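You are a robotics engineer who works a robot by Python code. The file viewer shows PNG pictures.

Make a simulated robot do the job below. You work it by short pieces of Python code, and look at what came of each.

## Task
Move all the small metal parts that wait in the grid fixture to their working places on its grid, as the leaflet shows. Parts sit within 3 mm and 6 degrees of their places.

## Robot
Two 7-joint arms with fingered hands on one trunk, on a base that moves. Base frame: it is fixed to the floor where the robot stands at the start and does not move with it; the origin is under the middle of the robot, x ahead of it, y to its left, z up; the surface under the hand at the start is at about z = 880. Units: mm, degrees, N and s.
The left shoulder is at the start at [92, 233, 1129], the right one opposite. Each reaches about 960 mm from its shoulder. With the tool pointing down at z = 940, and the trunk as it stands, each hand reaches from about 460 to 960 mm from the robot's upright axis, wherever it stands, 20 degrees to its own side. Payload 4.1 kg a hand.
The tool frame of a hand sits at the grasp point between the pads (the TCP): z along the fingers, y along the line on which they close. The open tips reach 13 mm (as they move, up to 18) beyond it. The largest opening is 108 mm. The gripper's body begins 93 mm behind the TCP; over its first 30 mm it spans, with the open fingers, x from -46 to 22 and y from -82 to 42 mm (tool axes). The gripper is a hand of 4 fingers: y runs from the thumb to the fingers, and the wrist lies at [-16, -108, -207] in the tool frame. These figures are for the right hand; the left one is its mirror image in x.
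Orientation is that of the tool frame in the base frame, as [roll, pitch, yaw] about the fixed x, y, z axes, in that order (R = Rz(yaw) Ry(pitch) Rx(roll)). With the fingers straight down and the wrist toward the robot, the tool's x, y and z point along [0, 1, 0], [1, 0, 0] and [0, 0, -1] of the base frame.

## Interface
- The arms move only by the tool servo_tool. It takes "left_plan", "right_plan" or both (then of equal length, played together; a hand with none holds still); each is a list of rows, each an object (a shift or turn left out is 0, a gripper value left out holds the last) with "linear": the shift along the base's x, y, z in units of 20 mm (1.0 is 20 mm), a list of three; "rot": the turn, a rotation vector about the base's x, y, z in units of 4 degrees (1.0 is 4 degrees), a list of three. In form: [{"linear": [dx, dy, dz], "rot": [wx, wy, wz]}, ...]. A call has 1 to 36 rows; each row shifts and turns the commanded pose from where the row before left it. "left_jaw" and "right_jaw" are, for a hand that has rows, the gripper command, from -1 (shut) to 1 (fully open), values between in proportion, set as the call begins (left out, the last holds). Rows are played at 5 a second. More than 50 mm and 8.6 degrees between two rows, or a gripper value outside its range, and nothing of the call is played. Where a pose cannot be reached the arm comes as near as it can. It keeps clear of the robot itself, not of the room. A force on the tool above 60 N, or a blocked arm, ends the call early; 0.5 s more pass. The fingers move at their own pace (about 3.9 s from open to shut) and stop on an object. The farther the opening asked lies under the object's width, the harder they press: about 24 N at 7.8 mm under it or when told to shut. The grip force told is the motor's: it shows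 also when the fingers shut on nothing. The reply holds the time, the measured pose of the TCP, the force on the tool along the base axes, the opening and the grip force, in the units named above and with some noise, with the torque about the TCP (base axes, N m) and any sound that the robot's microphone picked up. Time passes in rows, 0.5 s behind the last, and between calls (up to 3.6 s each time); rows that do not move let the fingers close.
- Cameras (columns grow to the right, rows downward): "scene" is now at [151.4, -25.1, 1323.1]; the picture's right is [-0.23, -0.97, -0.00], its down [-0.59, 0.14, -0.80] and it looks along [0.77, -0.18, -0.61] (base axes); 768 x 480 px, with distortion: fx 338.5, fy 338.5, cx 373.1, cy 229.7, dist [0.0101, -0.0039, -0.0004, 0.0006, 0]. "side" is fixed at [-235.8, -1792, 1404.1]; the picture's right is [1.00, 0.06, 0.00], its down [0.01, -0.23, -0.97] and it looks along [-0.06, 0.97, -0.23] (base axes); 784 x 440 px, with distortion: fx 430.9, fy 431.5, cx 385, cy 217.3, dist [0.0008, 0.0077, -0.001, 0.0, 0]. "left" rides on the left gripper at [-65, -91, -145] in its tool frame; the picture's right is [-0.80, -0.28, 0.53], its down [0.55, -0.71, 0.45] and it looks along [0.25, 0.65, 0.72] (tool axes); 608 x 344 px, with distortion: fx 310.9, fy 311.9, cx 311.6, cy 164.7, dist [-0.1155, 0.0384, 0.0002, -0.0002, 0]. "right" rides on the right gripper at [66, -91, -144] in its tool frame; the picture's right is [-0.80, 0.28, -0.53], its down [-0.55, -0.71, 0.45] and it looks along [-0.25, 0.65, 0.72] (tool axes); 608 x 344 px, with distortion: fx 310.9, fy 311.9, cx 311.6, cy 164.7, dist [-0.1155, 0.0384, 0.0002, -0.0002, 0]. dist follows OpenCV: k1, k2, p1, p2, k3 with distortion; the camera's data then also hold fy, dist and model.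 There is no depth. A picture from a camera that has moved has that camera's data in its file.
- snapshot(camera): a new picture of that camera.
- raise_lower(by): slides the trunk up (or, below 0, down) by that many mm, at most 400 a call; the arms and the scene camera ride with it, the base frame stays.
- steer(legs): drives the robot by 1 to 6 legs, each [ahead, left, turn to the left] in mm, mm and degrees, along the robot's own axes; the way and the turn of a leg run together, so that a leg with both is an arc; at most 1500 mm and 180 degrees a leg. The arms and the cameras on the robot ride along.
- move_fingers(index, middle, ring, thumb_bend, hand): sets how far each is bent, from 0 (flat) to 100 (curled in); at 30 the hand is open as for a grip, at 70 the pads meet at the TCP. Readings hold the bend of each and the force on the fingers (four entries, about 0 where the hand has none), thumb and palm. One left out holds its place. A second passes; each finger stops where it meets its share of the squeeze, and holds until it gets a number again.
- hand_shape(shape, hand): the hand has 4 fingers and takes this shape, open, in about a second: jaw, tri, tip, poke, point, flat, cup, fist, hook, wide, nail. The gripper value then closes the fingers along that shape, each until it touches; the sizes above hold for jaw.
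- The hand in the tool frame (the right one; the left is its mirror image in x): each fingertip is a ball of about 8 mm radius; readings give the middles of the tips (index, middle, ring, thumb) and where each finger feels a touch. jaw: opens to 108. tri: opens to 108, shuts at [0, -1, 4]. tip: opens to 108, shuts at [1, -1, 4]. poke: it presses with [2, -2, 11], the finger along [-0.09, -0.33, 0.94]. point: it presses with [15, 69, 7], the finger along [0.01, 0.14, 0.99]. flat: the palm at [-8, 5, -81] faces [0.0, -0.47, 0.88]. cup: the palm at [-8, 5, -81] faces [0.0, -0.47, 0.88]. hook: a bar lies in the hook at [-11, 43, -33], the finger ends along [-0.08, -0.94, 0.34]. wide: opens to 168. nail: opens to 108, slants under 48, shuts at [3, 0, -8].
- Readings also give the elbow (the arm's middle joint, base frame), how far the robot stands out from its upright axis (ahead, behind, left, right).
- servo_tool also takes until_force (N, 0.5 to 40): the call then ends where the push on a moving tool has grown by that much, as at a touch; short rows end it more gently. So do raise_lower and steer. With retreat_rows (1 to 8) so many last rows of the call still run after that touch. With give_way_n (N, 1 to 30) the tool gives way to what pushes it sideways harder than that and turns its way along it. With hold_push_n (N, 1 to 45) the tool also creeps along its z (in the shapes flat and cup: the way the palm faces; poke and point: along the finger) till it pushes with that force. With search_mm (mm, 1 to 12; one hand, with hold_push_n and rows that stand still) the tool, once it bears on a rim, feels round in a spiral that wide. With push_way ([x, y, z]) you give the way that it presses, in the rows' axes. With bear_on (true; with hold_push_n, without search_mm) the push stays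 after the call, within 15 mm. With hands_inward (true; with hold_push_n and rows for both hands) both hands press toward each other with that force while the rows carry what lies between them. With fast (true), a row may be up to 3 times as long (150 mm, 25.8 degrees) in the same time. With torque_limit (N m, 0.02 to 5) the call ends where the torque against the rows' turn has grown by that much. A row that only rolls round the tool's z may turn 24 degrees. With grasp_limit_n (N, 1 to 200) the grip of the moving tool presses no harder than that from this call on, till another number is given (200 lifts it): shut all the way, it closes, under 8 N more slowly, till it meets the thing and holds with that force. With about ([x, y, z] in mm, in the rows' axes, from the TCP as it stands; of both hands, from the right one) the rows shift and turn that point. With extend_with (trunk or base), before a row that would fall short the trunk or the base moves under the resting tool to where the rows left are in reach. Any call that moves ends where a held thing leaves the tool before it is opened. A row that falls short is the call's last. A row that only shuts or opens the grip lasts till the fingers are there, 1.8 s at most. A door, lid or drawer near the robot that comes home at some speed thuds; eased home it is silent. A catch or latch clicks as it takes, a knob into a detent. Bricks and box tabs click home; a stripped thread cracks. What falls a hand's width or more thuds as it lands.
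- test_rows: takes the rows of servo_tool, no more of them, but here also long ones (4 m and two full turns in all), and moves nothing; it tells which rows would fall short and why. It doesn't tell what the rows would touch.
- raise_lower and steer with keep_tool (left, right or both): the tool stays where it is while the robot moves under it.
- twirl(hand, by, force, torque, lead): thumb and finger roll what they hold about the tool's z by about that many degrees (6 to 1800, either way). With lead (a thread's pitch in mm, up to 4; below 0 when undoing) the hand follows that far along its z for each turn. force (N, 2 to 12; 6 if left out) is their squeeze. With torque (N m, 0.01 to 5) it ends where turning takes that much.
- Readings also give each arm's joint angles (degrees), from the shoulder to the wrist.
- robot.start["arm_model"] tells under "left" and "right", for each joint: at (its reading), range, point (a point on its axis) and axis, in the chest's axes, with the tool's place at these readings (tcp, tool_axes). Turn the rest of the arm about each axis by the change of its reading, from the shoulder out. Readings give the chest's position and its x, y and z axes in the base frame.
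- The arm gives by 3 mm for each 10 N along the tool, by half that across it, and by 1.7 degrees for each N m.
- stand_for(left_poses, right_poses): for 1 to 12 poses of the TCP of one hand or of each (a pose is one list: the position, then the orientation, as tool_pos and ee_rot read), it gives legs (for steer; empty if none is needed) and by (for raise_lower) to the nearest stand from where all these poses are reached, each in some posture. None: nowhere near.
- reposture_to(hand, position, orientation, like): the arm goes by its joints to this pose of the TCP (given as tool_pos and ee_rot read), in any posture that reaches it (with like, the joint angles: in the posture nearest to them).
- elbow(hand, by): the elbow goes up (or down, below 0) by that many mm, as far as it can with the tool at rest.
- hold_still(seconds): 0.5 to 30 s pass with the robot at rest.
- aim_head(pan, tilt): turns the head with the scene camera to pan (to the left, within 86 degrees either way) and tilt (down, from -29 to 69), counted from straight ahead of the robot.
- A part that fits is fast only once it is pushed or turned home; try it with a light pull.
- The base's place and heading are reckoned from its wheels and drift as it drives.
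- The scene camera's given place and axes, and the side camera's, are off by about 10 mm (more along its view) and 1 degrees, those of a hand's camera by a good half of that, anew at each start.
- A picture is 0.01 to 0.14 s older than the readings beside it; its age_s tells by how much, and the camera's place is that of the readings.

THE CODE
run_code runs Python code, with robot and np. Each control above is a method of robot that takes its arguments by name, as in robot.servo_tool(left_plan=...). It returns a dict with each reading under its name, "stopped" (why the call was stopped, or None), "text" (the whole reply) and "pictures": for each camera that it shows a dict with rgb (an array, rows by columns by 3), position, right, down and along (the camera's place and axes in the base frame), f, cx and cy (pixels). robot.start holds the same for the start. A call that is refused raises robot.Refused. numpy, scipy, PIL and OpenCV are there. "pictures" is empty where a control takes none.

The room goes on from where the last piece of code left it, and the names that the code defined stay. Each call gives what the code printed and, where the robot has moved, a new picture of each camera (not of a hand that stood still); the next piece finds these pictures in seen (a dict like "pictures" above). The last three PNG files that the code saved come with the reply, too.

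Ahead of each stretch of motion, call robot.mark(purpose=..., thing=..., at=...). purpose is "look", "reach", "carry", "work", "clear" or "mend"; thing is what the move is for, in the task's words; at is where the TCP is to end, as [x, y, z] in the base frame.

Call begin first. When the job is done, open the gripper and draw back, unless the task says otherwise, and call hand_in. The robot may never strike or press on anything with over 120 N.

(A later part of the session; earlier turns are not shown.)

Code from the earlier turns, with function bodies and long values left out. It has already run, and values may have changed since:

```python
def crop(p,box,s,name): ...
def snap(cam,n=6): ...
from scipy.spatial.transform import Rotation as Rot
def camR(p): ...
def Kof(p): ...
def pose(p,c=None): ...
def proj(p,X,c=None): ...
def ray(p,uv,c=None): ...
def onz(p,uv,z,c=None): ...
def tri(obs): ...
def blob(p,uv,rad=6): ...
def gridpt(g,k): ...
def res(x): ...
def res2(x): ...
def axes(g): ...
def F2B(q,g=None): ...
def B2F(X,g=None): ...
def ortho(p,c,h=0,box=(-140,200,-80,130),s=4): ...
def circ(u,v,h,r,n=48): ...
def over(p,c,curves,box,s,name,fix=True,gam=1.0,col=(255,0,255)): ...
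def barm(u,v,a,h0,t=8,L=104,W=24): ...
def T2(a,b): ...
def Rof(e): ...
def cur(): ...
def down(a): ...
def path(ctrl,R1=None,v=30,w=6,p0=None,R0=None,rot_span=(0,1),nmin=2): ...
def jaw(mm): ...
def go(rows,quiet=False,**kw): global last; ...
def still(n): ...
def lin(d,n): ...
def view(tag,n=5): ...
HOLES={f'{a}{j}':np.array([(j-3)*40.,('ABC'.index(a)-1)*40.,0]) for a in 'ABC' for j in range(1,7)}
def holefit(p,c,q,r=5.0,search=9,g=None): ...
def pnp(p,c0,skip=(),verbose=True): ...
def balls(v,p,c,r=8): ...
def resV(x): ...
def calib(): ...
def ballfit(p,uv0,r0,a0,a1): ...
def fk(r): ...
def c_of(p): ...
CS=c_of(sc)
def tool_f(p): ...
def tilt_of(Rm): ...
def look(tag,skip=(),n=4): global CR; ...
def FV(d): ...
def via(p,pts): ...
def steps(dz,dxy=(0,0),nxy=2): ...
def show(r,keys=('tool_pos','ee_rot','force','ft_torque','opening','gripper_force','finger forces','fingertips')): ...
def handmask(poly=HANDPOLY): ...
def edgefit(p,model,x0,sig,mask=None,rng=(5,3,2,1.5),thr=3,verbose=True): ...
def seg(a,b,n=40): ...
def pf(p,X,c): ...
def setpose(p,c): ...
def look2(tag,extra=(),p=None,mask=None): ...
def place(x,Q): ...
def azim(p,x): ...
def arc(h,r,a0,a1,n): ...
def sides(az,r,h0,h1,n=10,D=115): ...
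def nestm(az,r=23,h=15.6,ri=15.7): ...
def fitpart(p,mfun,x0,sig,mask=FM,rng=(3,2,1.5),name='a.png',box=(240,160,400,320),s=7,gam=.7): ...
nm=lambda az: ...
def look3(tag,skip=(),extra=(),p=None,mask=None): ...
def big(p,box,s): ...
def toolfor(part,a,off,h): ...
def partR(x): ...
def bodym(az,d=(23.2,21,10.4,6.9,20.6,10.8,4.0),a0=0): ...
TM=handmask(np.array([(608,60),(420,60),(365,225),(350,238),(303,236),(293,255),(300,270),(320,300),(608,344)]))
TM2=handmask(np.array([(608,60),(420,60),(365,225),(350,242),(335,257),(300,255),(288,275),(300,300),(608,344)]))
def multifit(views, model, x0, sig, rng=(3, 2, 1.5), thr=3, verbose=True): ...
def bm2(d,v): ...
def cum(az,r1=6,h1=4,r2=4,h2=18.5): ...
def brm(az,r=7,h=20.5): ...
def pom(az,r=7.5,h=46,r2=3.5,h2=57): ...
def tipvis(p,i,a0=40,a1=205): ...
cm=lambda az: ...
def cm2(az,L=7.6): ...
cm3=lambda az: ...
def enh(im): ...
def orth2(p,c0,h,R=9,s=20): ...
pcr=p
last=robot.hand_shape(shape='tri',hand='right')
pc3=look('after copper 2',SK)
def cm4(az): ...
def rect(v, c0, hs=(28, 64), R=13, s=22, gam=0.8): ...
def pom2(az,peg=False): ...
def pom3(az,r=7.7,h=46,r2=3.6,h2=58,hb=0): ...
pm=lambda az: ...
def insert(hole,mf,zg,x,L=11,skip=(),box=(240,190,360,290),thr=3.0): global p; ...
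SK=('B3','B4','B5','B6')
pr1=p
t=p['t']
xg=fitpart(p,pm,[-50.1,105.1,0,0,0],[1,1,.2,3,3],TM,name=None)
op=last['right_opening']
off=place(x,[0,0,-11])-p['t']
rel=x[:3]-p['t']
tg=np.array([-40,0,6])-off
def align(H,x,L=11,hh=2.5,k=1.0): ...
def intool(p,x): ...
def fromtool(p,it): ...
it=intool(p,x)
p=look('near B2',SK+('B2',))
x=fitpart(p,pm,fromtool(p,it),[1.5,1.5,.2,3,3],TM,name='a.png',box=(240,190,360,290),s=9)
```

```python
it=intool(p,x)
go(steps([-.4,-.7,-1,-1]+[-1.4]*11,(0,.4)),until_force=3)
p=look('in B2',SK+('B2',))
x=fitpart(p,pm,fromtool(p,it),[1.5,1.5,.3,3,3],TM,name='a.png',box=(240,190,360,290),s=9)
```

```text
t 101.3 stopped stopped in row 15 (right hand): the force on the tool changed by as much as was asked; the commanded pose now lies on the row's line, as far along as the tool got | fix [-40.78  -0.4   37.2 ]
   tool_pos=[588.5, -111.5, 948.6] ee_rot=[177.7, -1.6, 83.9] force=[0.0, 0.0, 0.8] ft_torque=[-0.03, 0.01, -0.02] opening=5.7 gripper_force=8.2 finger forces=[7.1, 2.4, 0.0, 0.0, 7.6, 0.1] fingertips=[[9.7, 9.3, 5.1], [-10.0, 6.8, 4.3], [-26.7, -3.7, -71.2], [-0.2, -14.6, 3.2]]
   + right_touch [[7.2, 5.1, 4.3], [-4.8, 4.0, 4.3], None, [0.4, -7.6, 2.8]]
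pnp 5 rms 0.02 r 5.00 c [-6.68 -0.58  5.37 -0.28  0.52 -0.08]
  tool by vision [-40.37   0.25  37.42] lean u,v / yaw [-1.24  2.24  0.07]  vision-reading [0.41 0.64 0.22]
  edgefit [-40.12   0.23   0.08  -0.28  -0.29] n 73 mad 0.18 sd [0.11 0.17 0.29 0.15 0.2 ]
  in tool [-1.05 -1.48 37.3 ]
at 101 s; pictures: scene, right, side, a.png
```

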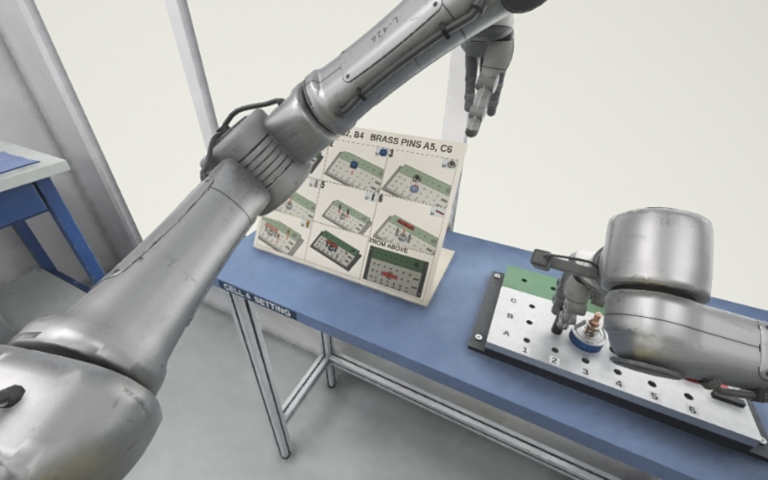

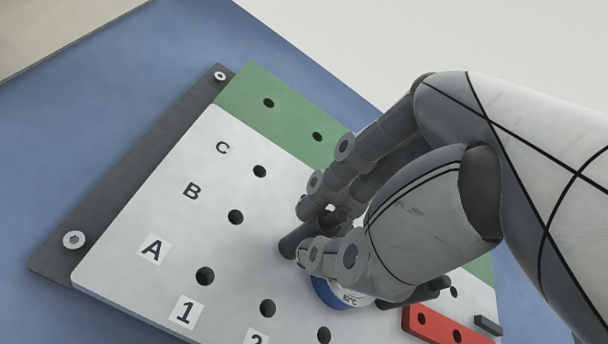

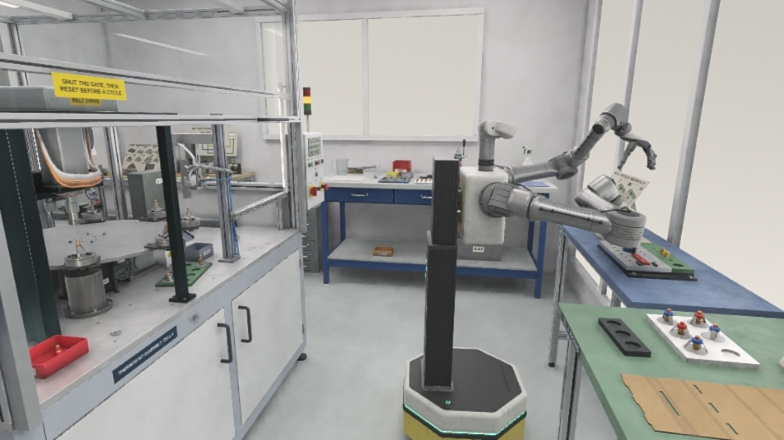

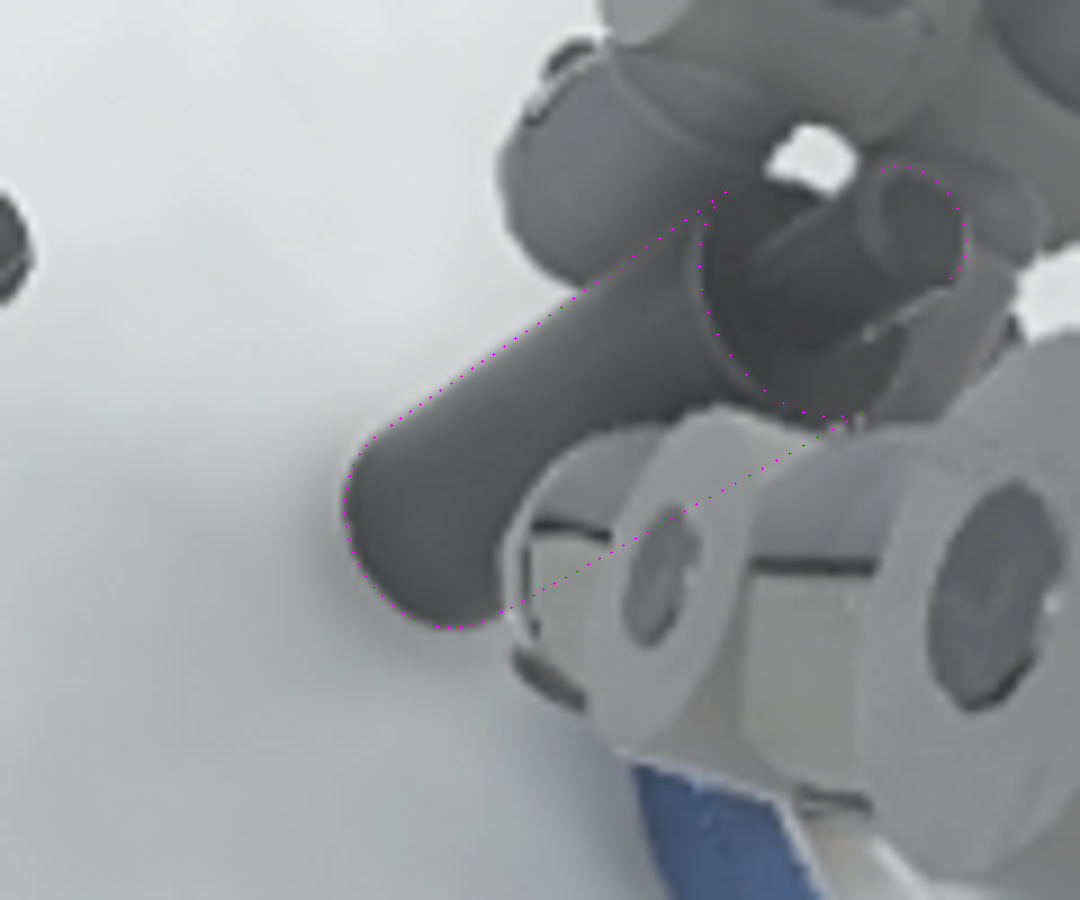

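```python
robot.mark(purpose='clear',thing='the second post',at=F2B([-40,0,85]).tolist())
go(still(1),right_jaw=jaw(32))
SK=('B2','B3','B4','B5','B6')
p=look('post2 released',SK); pr2=p
robot.mark(purpose='reach',thing='the red bar',at=F2B([112,0,12.5]).tolist())
def ori(a,lv=0,lu=0): return Rot.from_rotvec(np.radians(FV([lv,-lu,0])))*down(a)
t=p['t']; tg=np.array([111.7,-.6,26])
go(path(via(p,[[t[0],t[1],70],[t[0],t[1],98],tg+[0,0,76],tg+[0,0,30],tg]),ori(.4,3.5),v=34))
HOLES['P2']=np.array([-50,105,0.])
p=look('over bar again',SK); pr3=p
def barq(az,t=8):
    Q=[arc(t,4.1,0,6.28,30)+[-40,0,0],arc(t,5.0,0,6.28,34),seg([-47,11,t],[30,11,t],50),seg([-47,-11,0],[0,-11,0],36)]
    return Q
xb=fitpart(p,barq,[112.5,-2.2,0,0,0,0],[2,2,.1,.2,.2,3],TM2,name='a.png',box=(170,130,430,344),s=5)
sc=snap('scene',8); pnp(sc,CS,skip=SK); crop(sc,(535,295,655,375),10,'b.png')
```

```text
t 102.8 stopped None | fix [-40.78  -0.4   37.  ]
   tool_pos=[588.5, -111.5, 948.4] ee_rot=[177.7, -1.6, 83.9] force=[0.0, 0.4, -0.3] ft_torque=[-0.01, -0.01, -0.01] opening=30.9 gripper_force=0.1 finger forces=[0.1, 0.0, 0.1, 0.1, 0.0, 0.0] fingertips=[[9.3, 23.7, 4.5], [-9.8, 23.0, 3.4], [-26.9, -7.1, -61.6], [-2.2, -25.2, 2.2]]
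   + right_mean force [0.23, -0.15, 0.53]
pnp 5 rms 0.02 r 5.01 c [-7.17 -0.55  5.29 -0.26  0.65 -0.16]
  tool by vision [-40.47   0.1   37.27] lean u,v / yaw [-1.11  2.3   0.09]  vision-reading [0.3  0.5  0.27]
t 105.5 stopped None | fix [112.9   -1.66  25.9 ]
   tool_pos=[570.3, -264.1, 937.3] ee_rot=[176.7, 0.1, 84.1] force=[0.2, -0.5, 0.5] ft_torque=[0.0, -0.01, -0.04] opening=31.1 gripper_force=0.0 finger forces=[0.0, 0.0, 0.1, 0.1, 0.0, 0.0] fingertips=[[9.3, 23.7, 4.5], [-9.8, 23.0, 3.4], [-27.0, -6.7, -60.6], [-2.2, -25.2, 2.2]]
pnp 8 rms 0.03 r 5.03 c [-5.1  -1.02  4.67 -0.21  0.4   0.02]
  tool by vision [112.37  -1.09  27.77] lean u,v / yaw [0.22 3.3  0.39]  vision-reading [-0.53  0.57  1.87]
  edgefit [112.47  -1.45   0.04   0.02  -0.1    1.85] n 150 mad 0.10 sd [0.07 0.08 0.1  0.19 0.21 0.14]
  in tool [ 0.03 -1.96 27.66]
pnp 11 rms 0.04 r 4.57 c [  3.64  -7.17 -12.87   0.04   1.17   0.7 ]
at 106 s; pictures: scene, right, side, a.png, b.png
```

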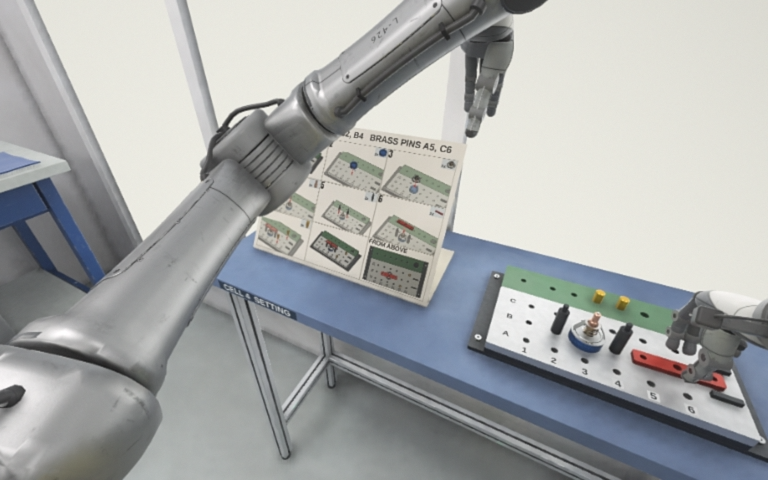

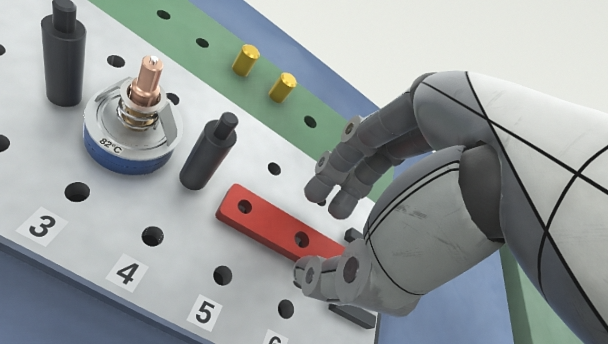

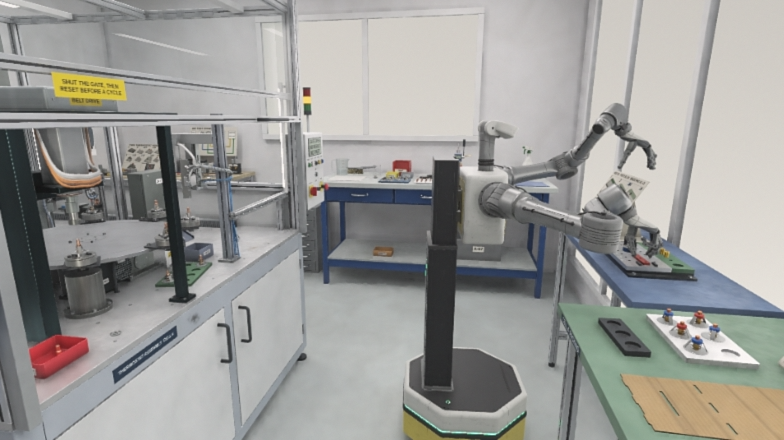

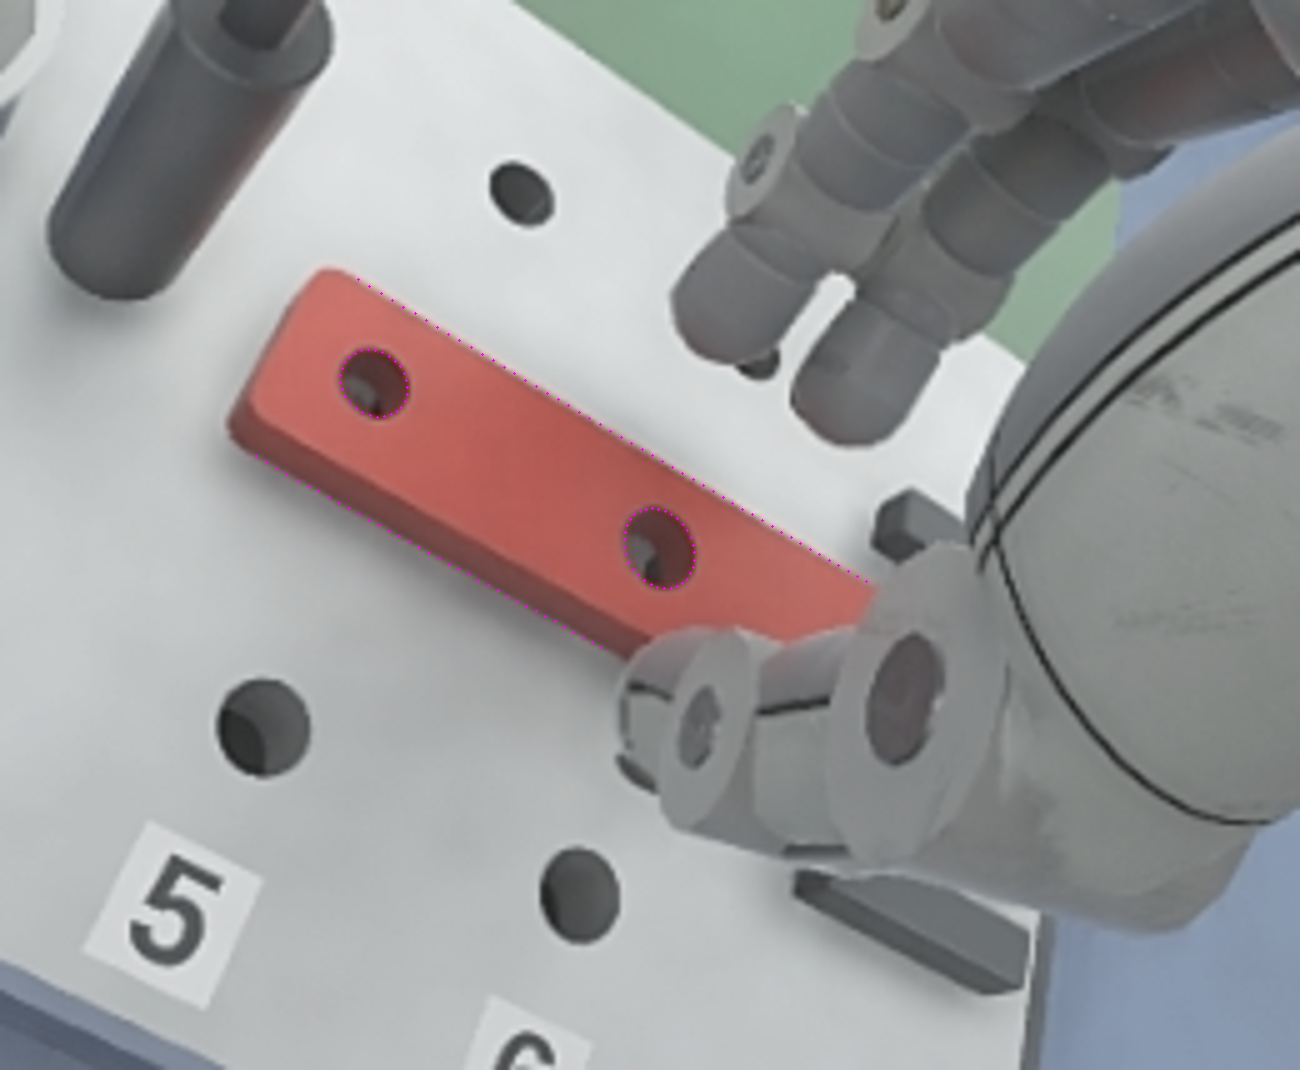

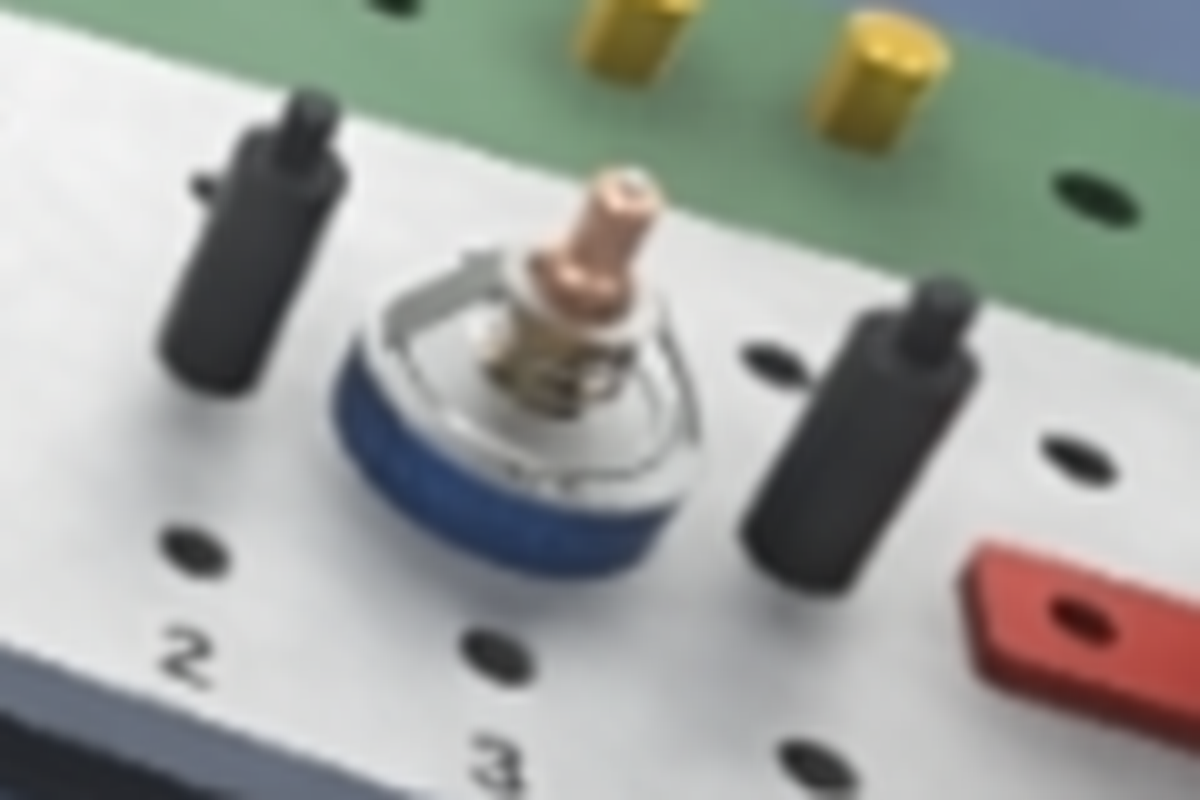

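```python
def pom4(az): return [arc(-.3,7.7,az-1.4,az+1.4,24),arc(45.6,7.7,az+1.6,az+2.3,5),arc(45.6,7.7,az-2.3,az-1.6,5),arc(57.2,3.6,az+1.6,az+4.7,12)]+sides(az,7.7,1,45,30)
xB4=multifit([(pr1,TM2),(pr3,None)],lambda x,v:[place(x,q) for q in pom4(azim(v,[40,0,0]))],[40,0,0,0,0],[1,1,1,2,2])
xB2=multifit([(pr2,TM2),(pr3,None)],lambda x,v:[place(x,q) for q in pom4(azim(v,[-40,0,0]))],[-40,0,0,0,0],[1,1,1,2,2])
xc=multifit([(pcr,None),(pc3,None),(pr1,None),(pr3,None)],lambda x,v:[place(x,q) for q in cm4(azim(v,[0,0,0]))],[.4,.7,38.5,0,0],[1,1,1,.5,.5],rng=(1.5,1.2))
print(place(xB2,[0,0,56]),place(xc,[0,0,18]),place(xB4,[0,0,56]))
rows=steps([-3,-4,-3.5,-2]+[-.7]*9,np.array([111.7,.2])-p['t'][:2],3)
for r_ in rows[:3]: r_['rot']=[0,0,1.4/3/4]
go(rows,until_force=3)
p=look('bar touch 2',SK)
assert p['t'][2]<14.2
go(still(4),right_jaw=-1,grasp_limit_n=7,hold_push_n=3)
p=look('bar grip 2',SK)
BM=handmask(np.array([(608,60),(420,60),(330,130),(298,195),(298,210),(325,222),(335,234),(350,236),(340,243),(303,243),(291,255),(295,275),(320,300),(608,344)]))
xb=fitpart(p,barq,xb,[2,2,.3,2,4,3],BM,name='a.png',box=(200,150,400,310),s=6)
```

```text
multifit [39.77  0.02  0.5   0.1  -0.17] n [104, 106] mad 0.20 sd [0.05 0.06 0.09 0.08 0.1 ]
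  multifit [-40.21  -0.01   0.18  -0.13   0.02] n [105, 96] mad 0.19 sd [0.04 0.05 0.07 0.08 0.1 ]
  multifit [ 0.04  0.51 38.57  1.34  0.04] n [53, 50, 48, 48] mad 0.29 sd [0.07 0.08 0.08 0.29 0.27]
[-40.33   0.01  56.18] [ 0.46  0.52 56.56] [39.87 -0.15 56.5 ]
t 107.0 stopped stopped in row 5 (right hand): the force on the tool changed by as much as was asked; the commanded pose now lies on the row's line, as far along as the tool got | fix [113.75   0.65  16.6 ]
   tool_pos=[572.5, -265.2, 928.0] ee_rot=[176.5, 0.3, 85.2] force=[0.2, -0.7, 0.7] ft_torque=[-0.01, 0.04, 0.01] opening=32.0 gripper_force=0.0 finger forces=[0.1, 0.1, 0.1, 0.0, 0.8, 0.0] fingertips=[[9.3, 23.7, 4.5], [-9.8, 23.0, 3.4], [-27.0, -6.7, -60.6], [-2.2, -25.2, 2.2]]
   + right_touch [None, None, None, [1.6, -27.2, 12.5]]
pnp 7 rms 0.03 r 5.04 c [-5.01  0.65  6.86 -0.28  0.38  0.05]
  tool by vision [112.11   0.77  15.41] lean u,v / yaw [0.22 3.42 1.59]  vision-reading [-1.65  0.12 -1.19]
Traceback (most recent call last):
  File "code55", line 11, in <module>
    assert p['t'][2]<14.2
           ^^^^^^^^^^^^^^
AssertionError
at 107 s; pictures: scene, right, side
```

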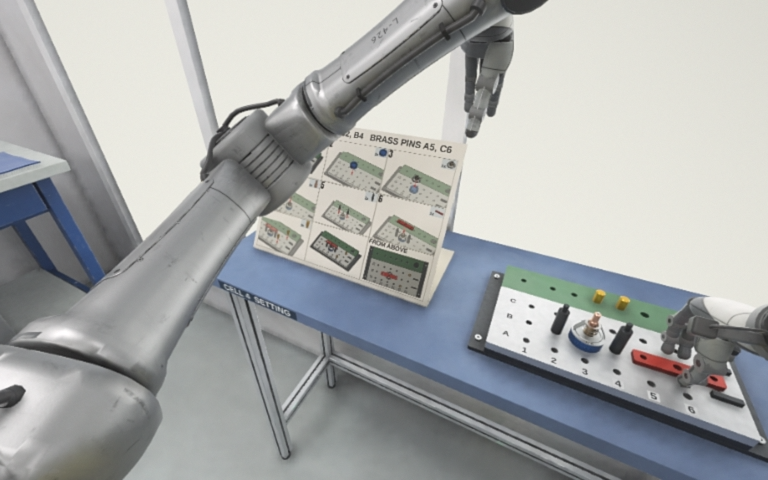

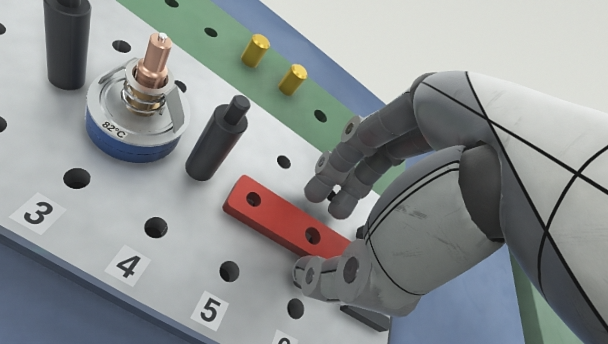

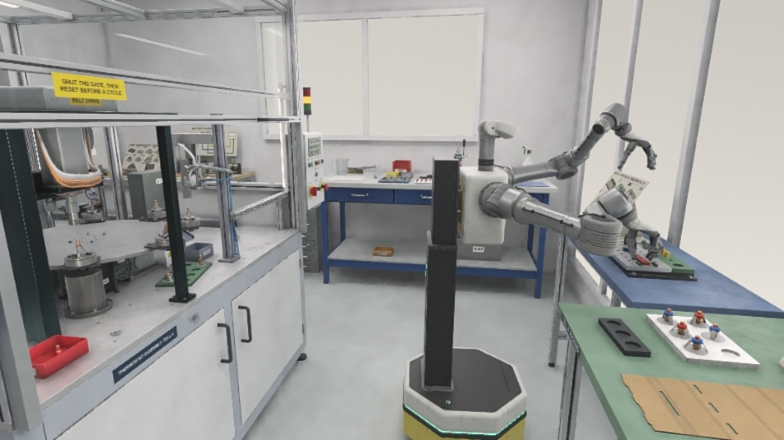

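```python
robot.mark(purpose='mend',thing='the red bar: change to the nail pinch',at=F2B([114,0,10]).tolist())
go(path(via(p,[[113,0,33]]),ori(1.8,0),v=10))
last=robot.hand_shape(shape='nail',hand='right'); show(last)
p=look('nail open',SK)
rows=path(via(p,[[114,-.5,22]]),ori(1.8,0),nmin=11)
go(rows,right_jaw=jaw(33))
p=look('nail over bar',SK)
sc=snap('scene',8); crop(sc,(630,290,768,410),8,'b.png'); crop(p,(200,130,400,310),6,'a.png')
```

```text
t 108.1 stopped None | fix [112.36  -0.41  32.3 ]
   tool_pos=[571.6, -263.7, 943.7] ee_rot=[179.8, -0.3, 85.6] force=[-0.1, 0.3, -0.3] ft_torque=[0.04, 0.03, 0.02] opening=31.3 gripper_force=0.0 finger forces=[0.0, 0.0, 0.0, 0.0, 0.1, 0.0] fingertips=[[9.3, 23.7, 4.5], [-9.8, 23.0, 3.4], [-27.0, -6.7, -60.6], [-2.2, -25.2, 2.2]]
t 109.0 stopped None | fix [112.68  -0.58  32.3 ]
   tool_pos=[571.4, -264.0, 943.7] ee_rot=[179.8, -0.3, 85.6] force=[0.2, 0.3, 0.0] ft_torque=[0.04, 0.0, -0.05] opening=100.8 gripper_force=0.1 finger forces=[0.0, 0.1, 0.1, 0.1, 0.0, 0.0] fingertips=[[1.1, 61.5, 3.5], [-10.1, -3.1, -48.6], [-27.0, -6.7, -60.6], [-7.3, -59.9, 2.2]]
pnp 9 rms 0.04 r 5.02 c [-5.39 -0.64  5.13 -0.36  0.43  0.03]
  tool by vision [112.01  -0.27  33.22] lean u,v / yaw [-0.06  0.13  2.01]  vision-reading [-0.67  0.31  0.92]
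t 113.5 stopped None | fix [115.5   -0.57  21.7 ]
   tool_pos=[571.1, -266.8, 933.1] ee_rot=[-179.8, 0.1, 85.8] force=[0.4, 0.2, -0.2] ft_torque=[0.0, 0.01, 0.03] opening=33.4 gripper_force=0.0 finger forces=[0.1, 0.1, 0.0, 0.0, 0.0, 0.0] fingertips=[[1.0, 24.0, -7.7], [-10.8, -3.3, -50.9], [-26.3, -7.5, -59.8], [-1.0, -25.1, -8.9]]
pnp 7 rms 0.03 r 5.04 c [-7.12 -0.37  6.65 -0.25  0.44 -0.01]
  tool by vision [114.76  -0.03  21.76] lean u,v / yaw [ 0.41 -0.19  2.01]  vision-reading [-0.74  0.53  0.06]
at 114 s; pictures: scene, right, side, b.png, a.png
```

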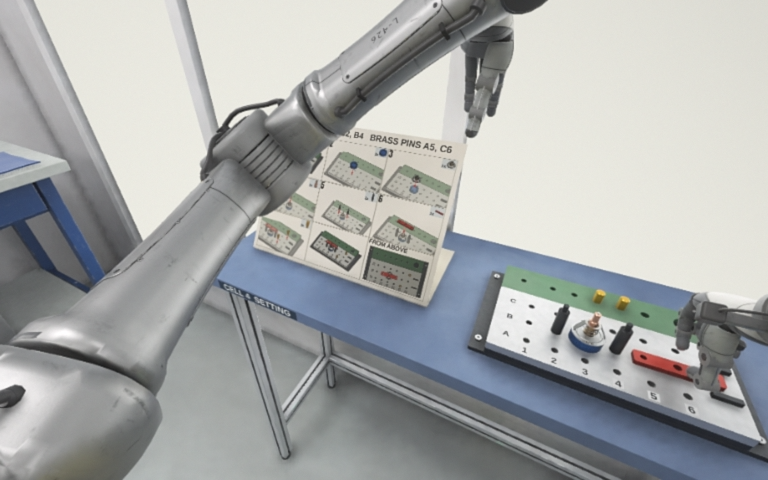

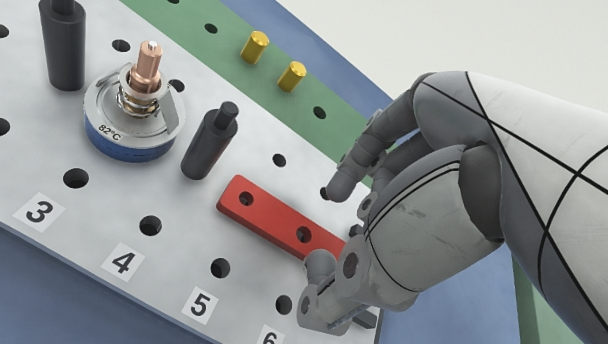

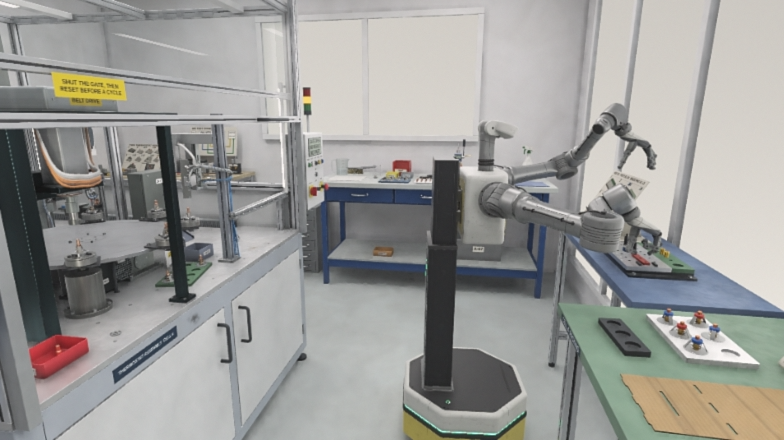

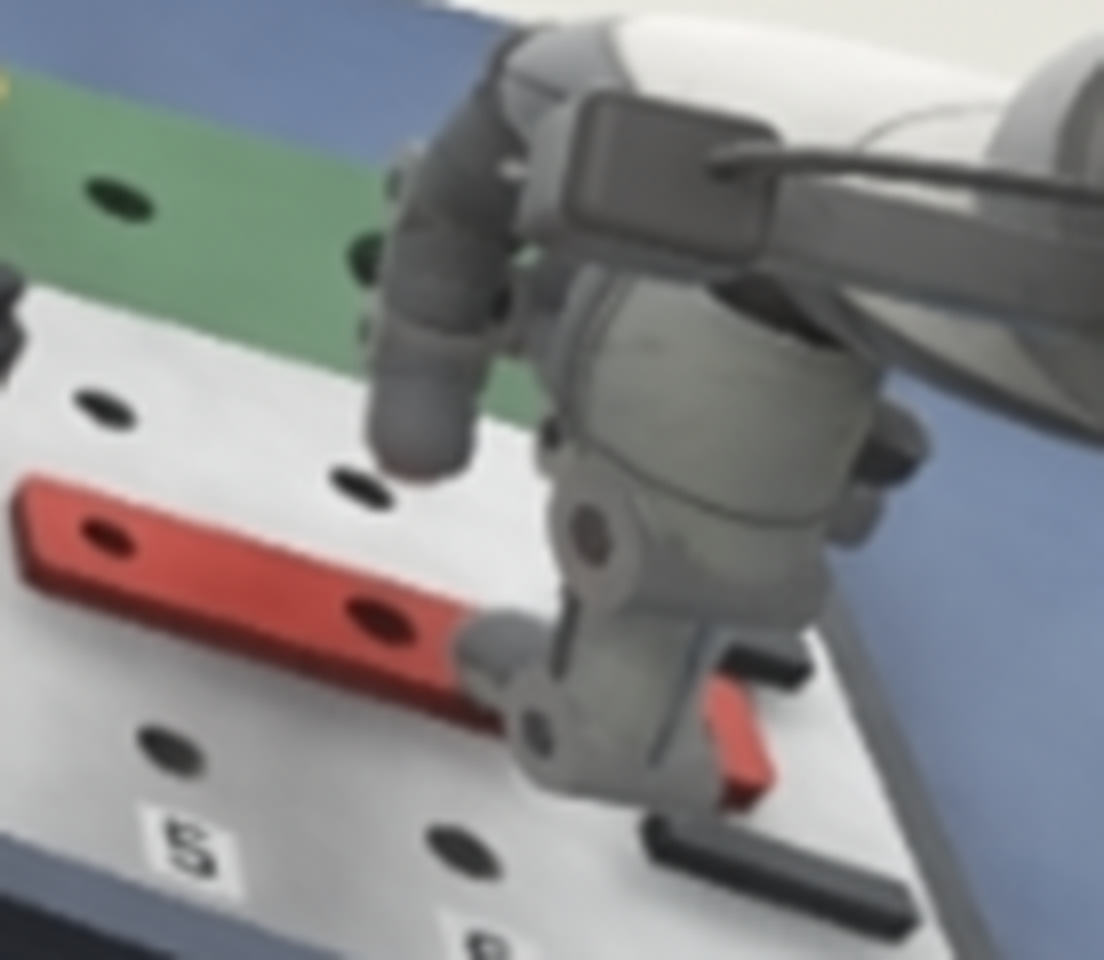

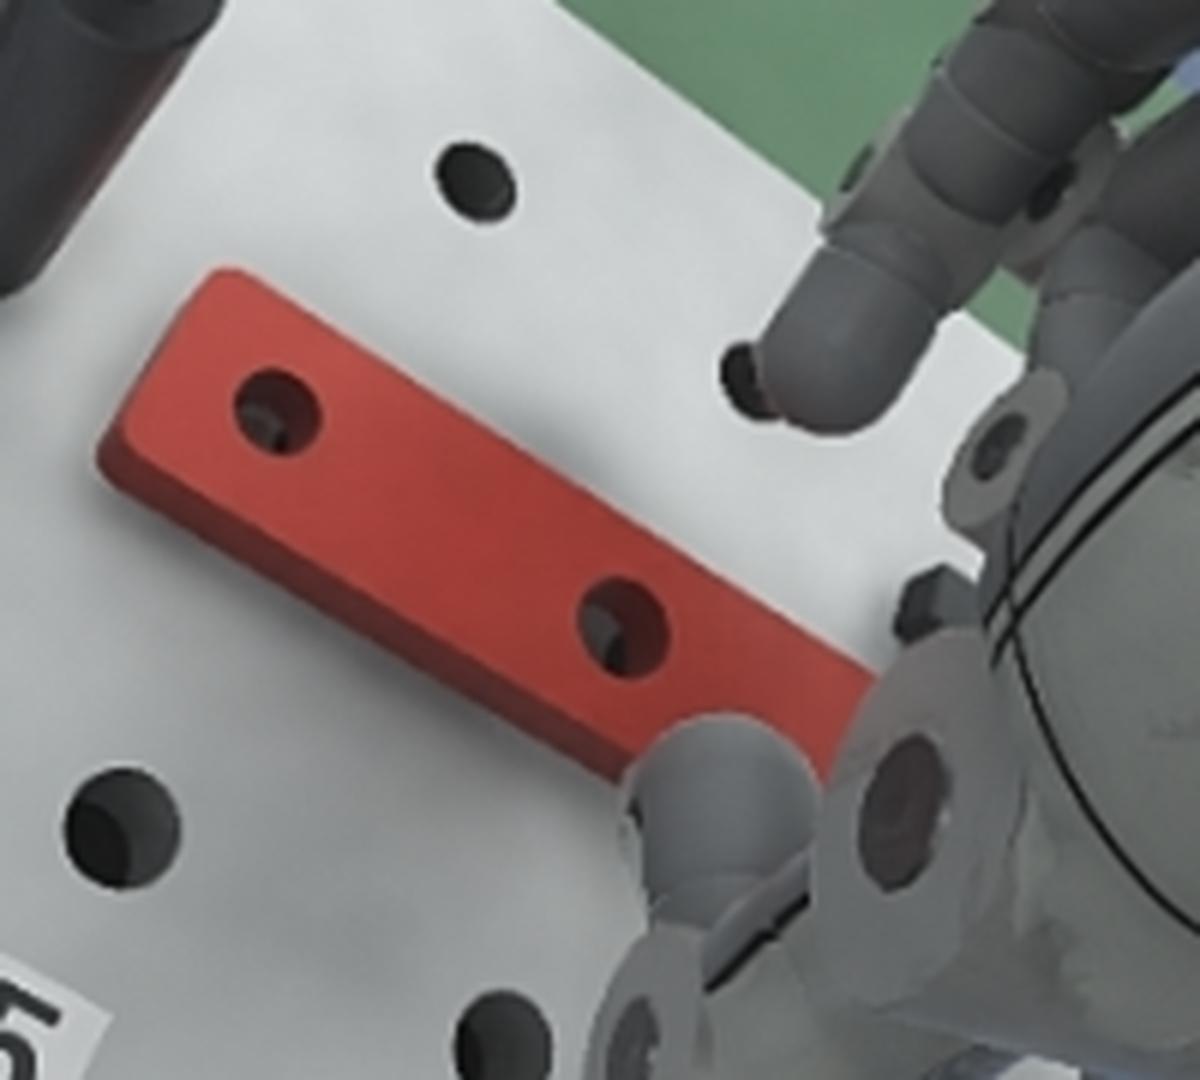

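```python
robot.mark(purpose='reach',thing='the red bar',at=F2B([112.5,-1.2,2]).tolist())
go(steps([-3,-4.5,-4.5,-3,-1.5]+[-.8]*10,np.array([112.6,-1.2])-p['t'][:2],3),until_force=3)
p=look('nail touch',SK)
assert p['t'][2]<5
go(still(4),right_jaw=-1,grasp_limit_n=7,hold_push_n=3)
p=look('nail grip',SK)
BM=handmask(np.array([(608,60),(420,60),(345,130),(318,180),(316,205),(335,218),(350,225),(348,236),(325,236),(302,243),(295,275),(290,344),(608,344)]))
xb=fitpart(p,barq,xb,[2,2,.3,2,4,3],BM,name='a.png',box=(200,130,400,310),s=6)
sc=snap('scene',8); crop(sc,(620,300,768,420),8,'b.png')
```

```text
t 116.8 stopped stopped in row 14 (right hand): the force on the tool changed by as much as was asked; the commanded pose now lies on the row's line, as far along as the tool got | fix [113.63  -0.97   2.  ]
   tool_pos=[570.9, -264.9, 913.4] ee_rot=[-179.9, 0.1, 85.8] force=[-0.3, 0.9, 1.9] ft_torque=[-0.03, -0.04, 0.03] opening=32.9 gripper_force=0.2 finger forces=[2.4, 0.0, 0.0, 0.1, 0.1, 0.0] fingertips=[[1.0, 24.0, -7.7], [-10.8, -3.3, -50.9], [-26.3, -7.5, -59.8], [-1.0, -25.1, -8.9]]
   + right_touch [[5.0, 21.3, 0.1], None, None, None]
pnp 6 rms 0.03 r 5.05 c [-4.9   0.1   6.57 -0.29  0.42 -0.05]
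  tool by vision [112.25  -1.25   1.44] lean u,v / yaw [ 0.24 -0.05  2.04]  vision-reading [-1.38 -0.28 -0.56]
t 118.8 stopped None | fix [113.42  -0.9    1.9 ]
   tool_pos=[571.0, -264.7, 913.3] ee_rot=[-179.9, 0.1, 85.8] force=[1.7, 0.0, 3.1] ft_torque=[-0.03, -0.04, -0.02] opening=17.0 gripper_force=7.2 finger forces=[7.9, 0.0, 0.1, 0.0, 6.5, 0.0] fingertips=[[2.5, 17.5, -8.4], [-10.1, -2.1, -60.4], [-26.4, -5.5, -69.1], [1.0, -16.5, -9.1]]
   + right_mean force [0.47, -0.27, 2.27]
   + right_touch [[1.8, 12.2, -5.7], None, None, [1.1, -9.8, -6.3]]
pnp 6 rms 0.04 r 5.04 c [-4.94 -0.    6.59 -0.3   0.44 -0.05]
  tool by vision [112.05  -1.22   1.32] lean u,v / yaw [ 0.26 -0.08  2.02]  vision-reading [-1.37 -0.32 -0.58]
  edgefit [111.42  -0.36   0.04  -0.13  -0.86   2.15] n 119 mad 0.10 sd [0.14 0.17 0.2  0.48 0.54 0.31]
  in tool [0.6  0.88 1.28]
at 119 s; pictures: scene, right, side, a.png, b.png
```

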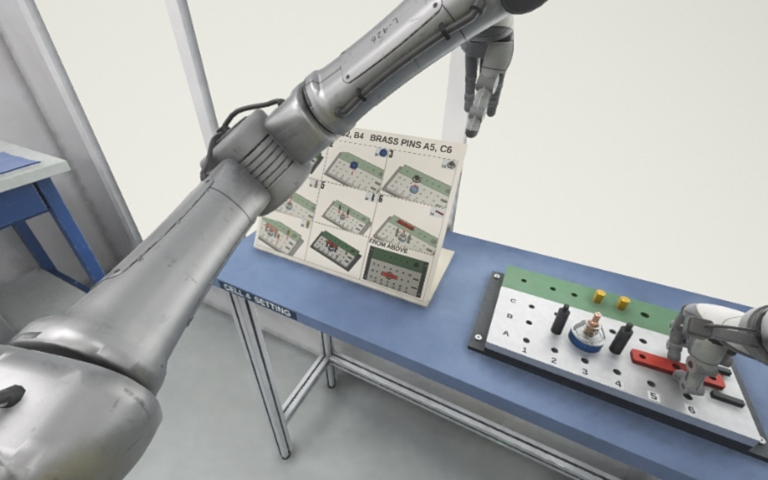

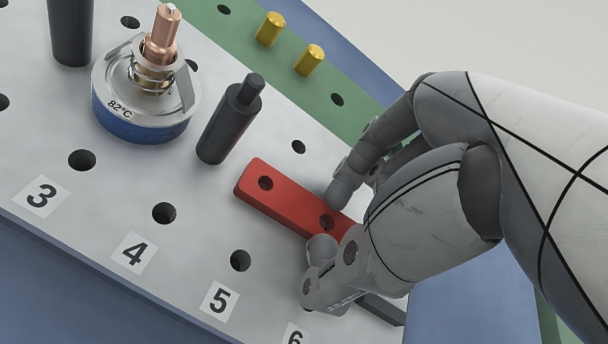

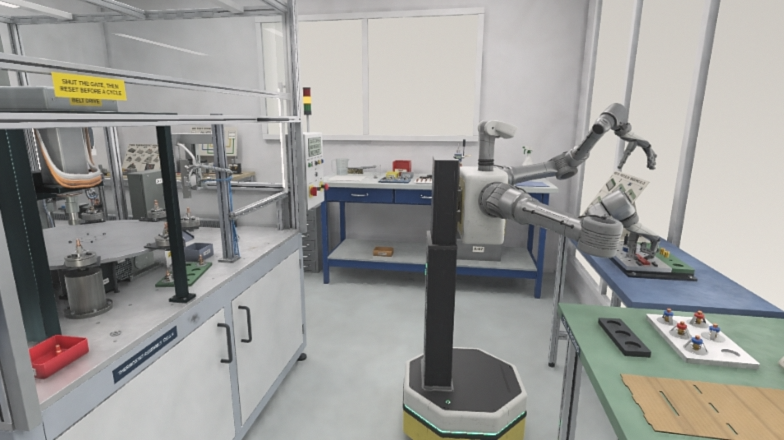

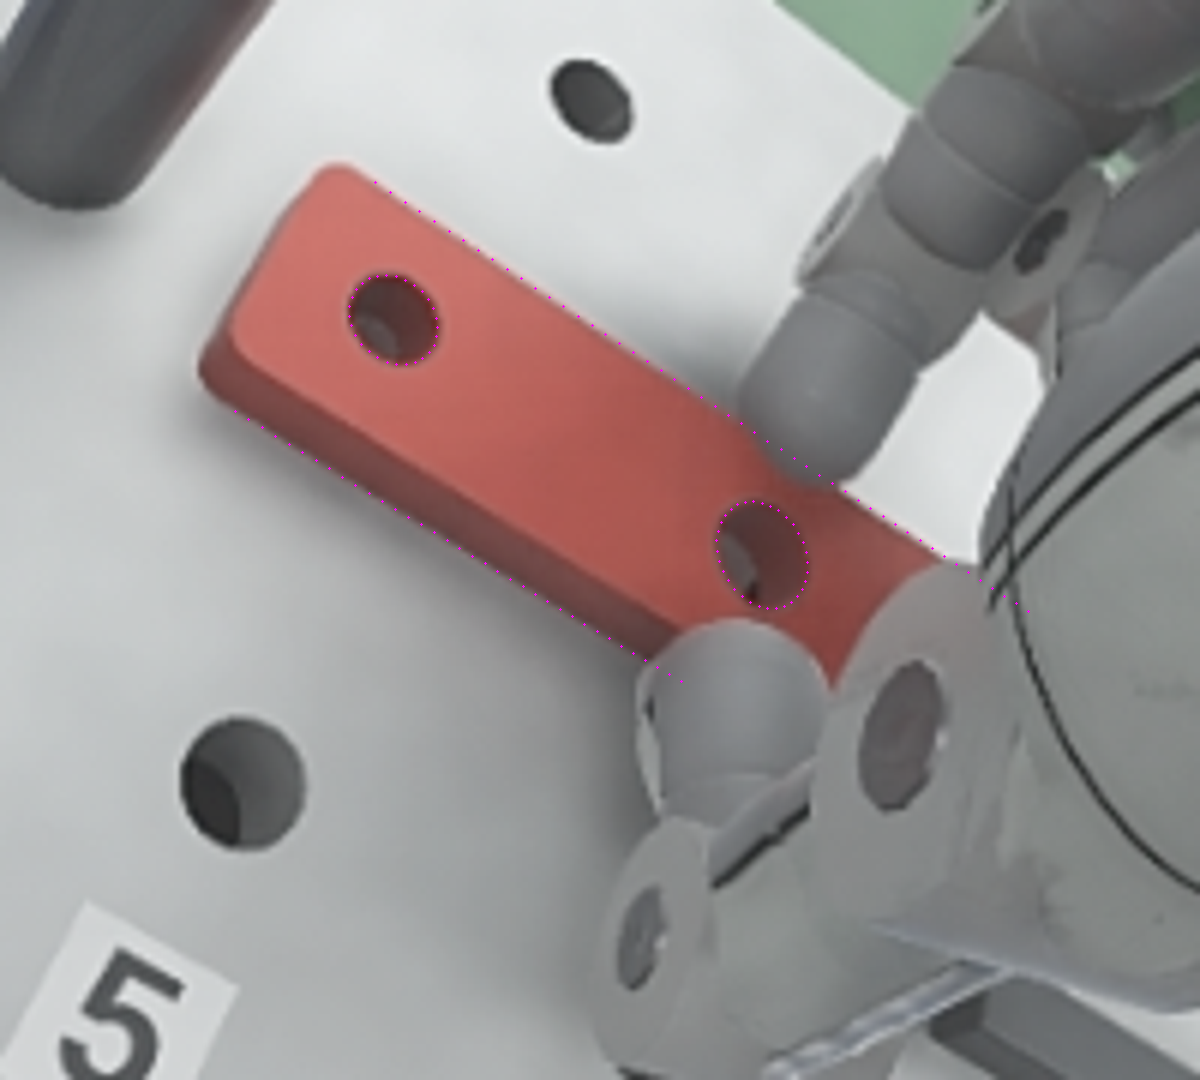

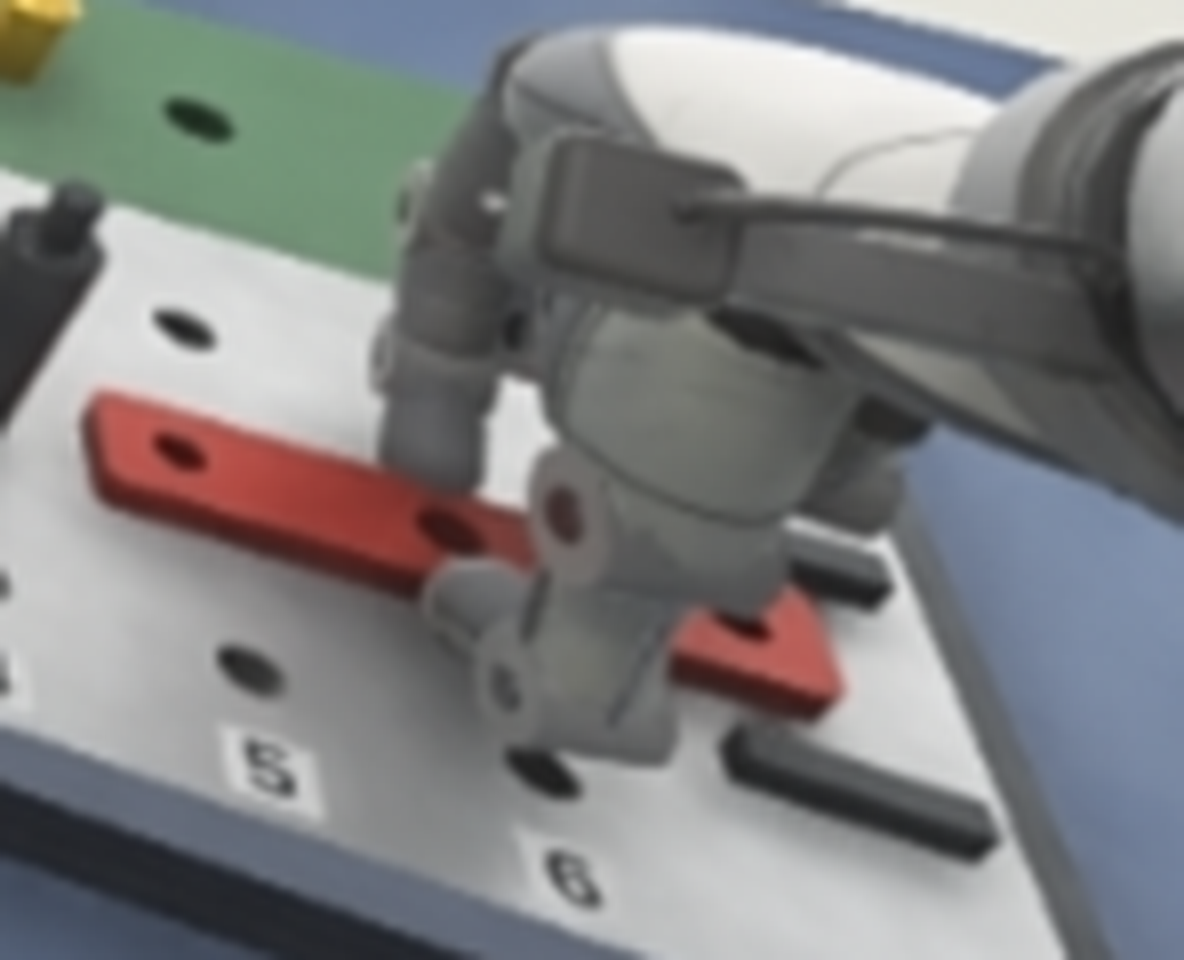

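```python
robot.mark(purpose='carry',thing='the red bar to the posts',at=F2B([.6,-.9,47]).tolist())
pg=p; relb=xb[:3]-p['t']
go(steps([2,3.5,3]))
p=look('bar lifted',SK)
xb=fitpart(p,barq,np.r_[p['t']+relb,xb[3:]],[2,2,1,3,6,3],BM,rng=(5,3,2,1.5),name='a.png',box=(200,130,400,310),s=6)
sc=snap('scene',8); crop(sc,(620,300,768,420),8,'b.png')
```

```text
t 119.9 stopped None | fix [113.15  -1.23   8.  ]
   tool_pos=[570.7, -264.4, 919.4] ee_rot=[-179.8, 0.1, 85.7] force=[0.7, -0.6, -0.5] ft_torque=[-0.01, 0.02, -0.03] opening=15.4 gripper_force=6.4 finger forces=[5.0, 0.0, 0.1, 0.0, 5.3, 0.0] fingertips=[[1.7, 16.7, -8.0], [-10.4, -2.5, -63.5], [-26.6, -5.5, -70.2], [1.0, -16.5, -9.1]]
   + right_touch [[0.3, 12.1, -4.2], None, None, [-3.5, -10.5, -1.6]]
pnp 6 rms 0.04 r 5.05 c [-4.32 -0.43  6.37 -0.26  0.41  0.01]
  tool by vision [112.32  -0.88   7.75] lean u,v / yaw [ 0.27 -0.18  1.97]  vision-reading [-0.83  0.34 -0.25]
  edgefit [119.39  11.7  -10.38   3.26 -16.31   6.04] n 91 mad 0.10 sd [0.24 0.23 0.41 0.72 1.33 0.31]
  in tool [-7.41 12.39 18.12]
at 120 s; pictures: scene, right, side, a.png, b.png
```

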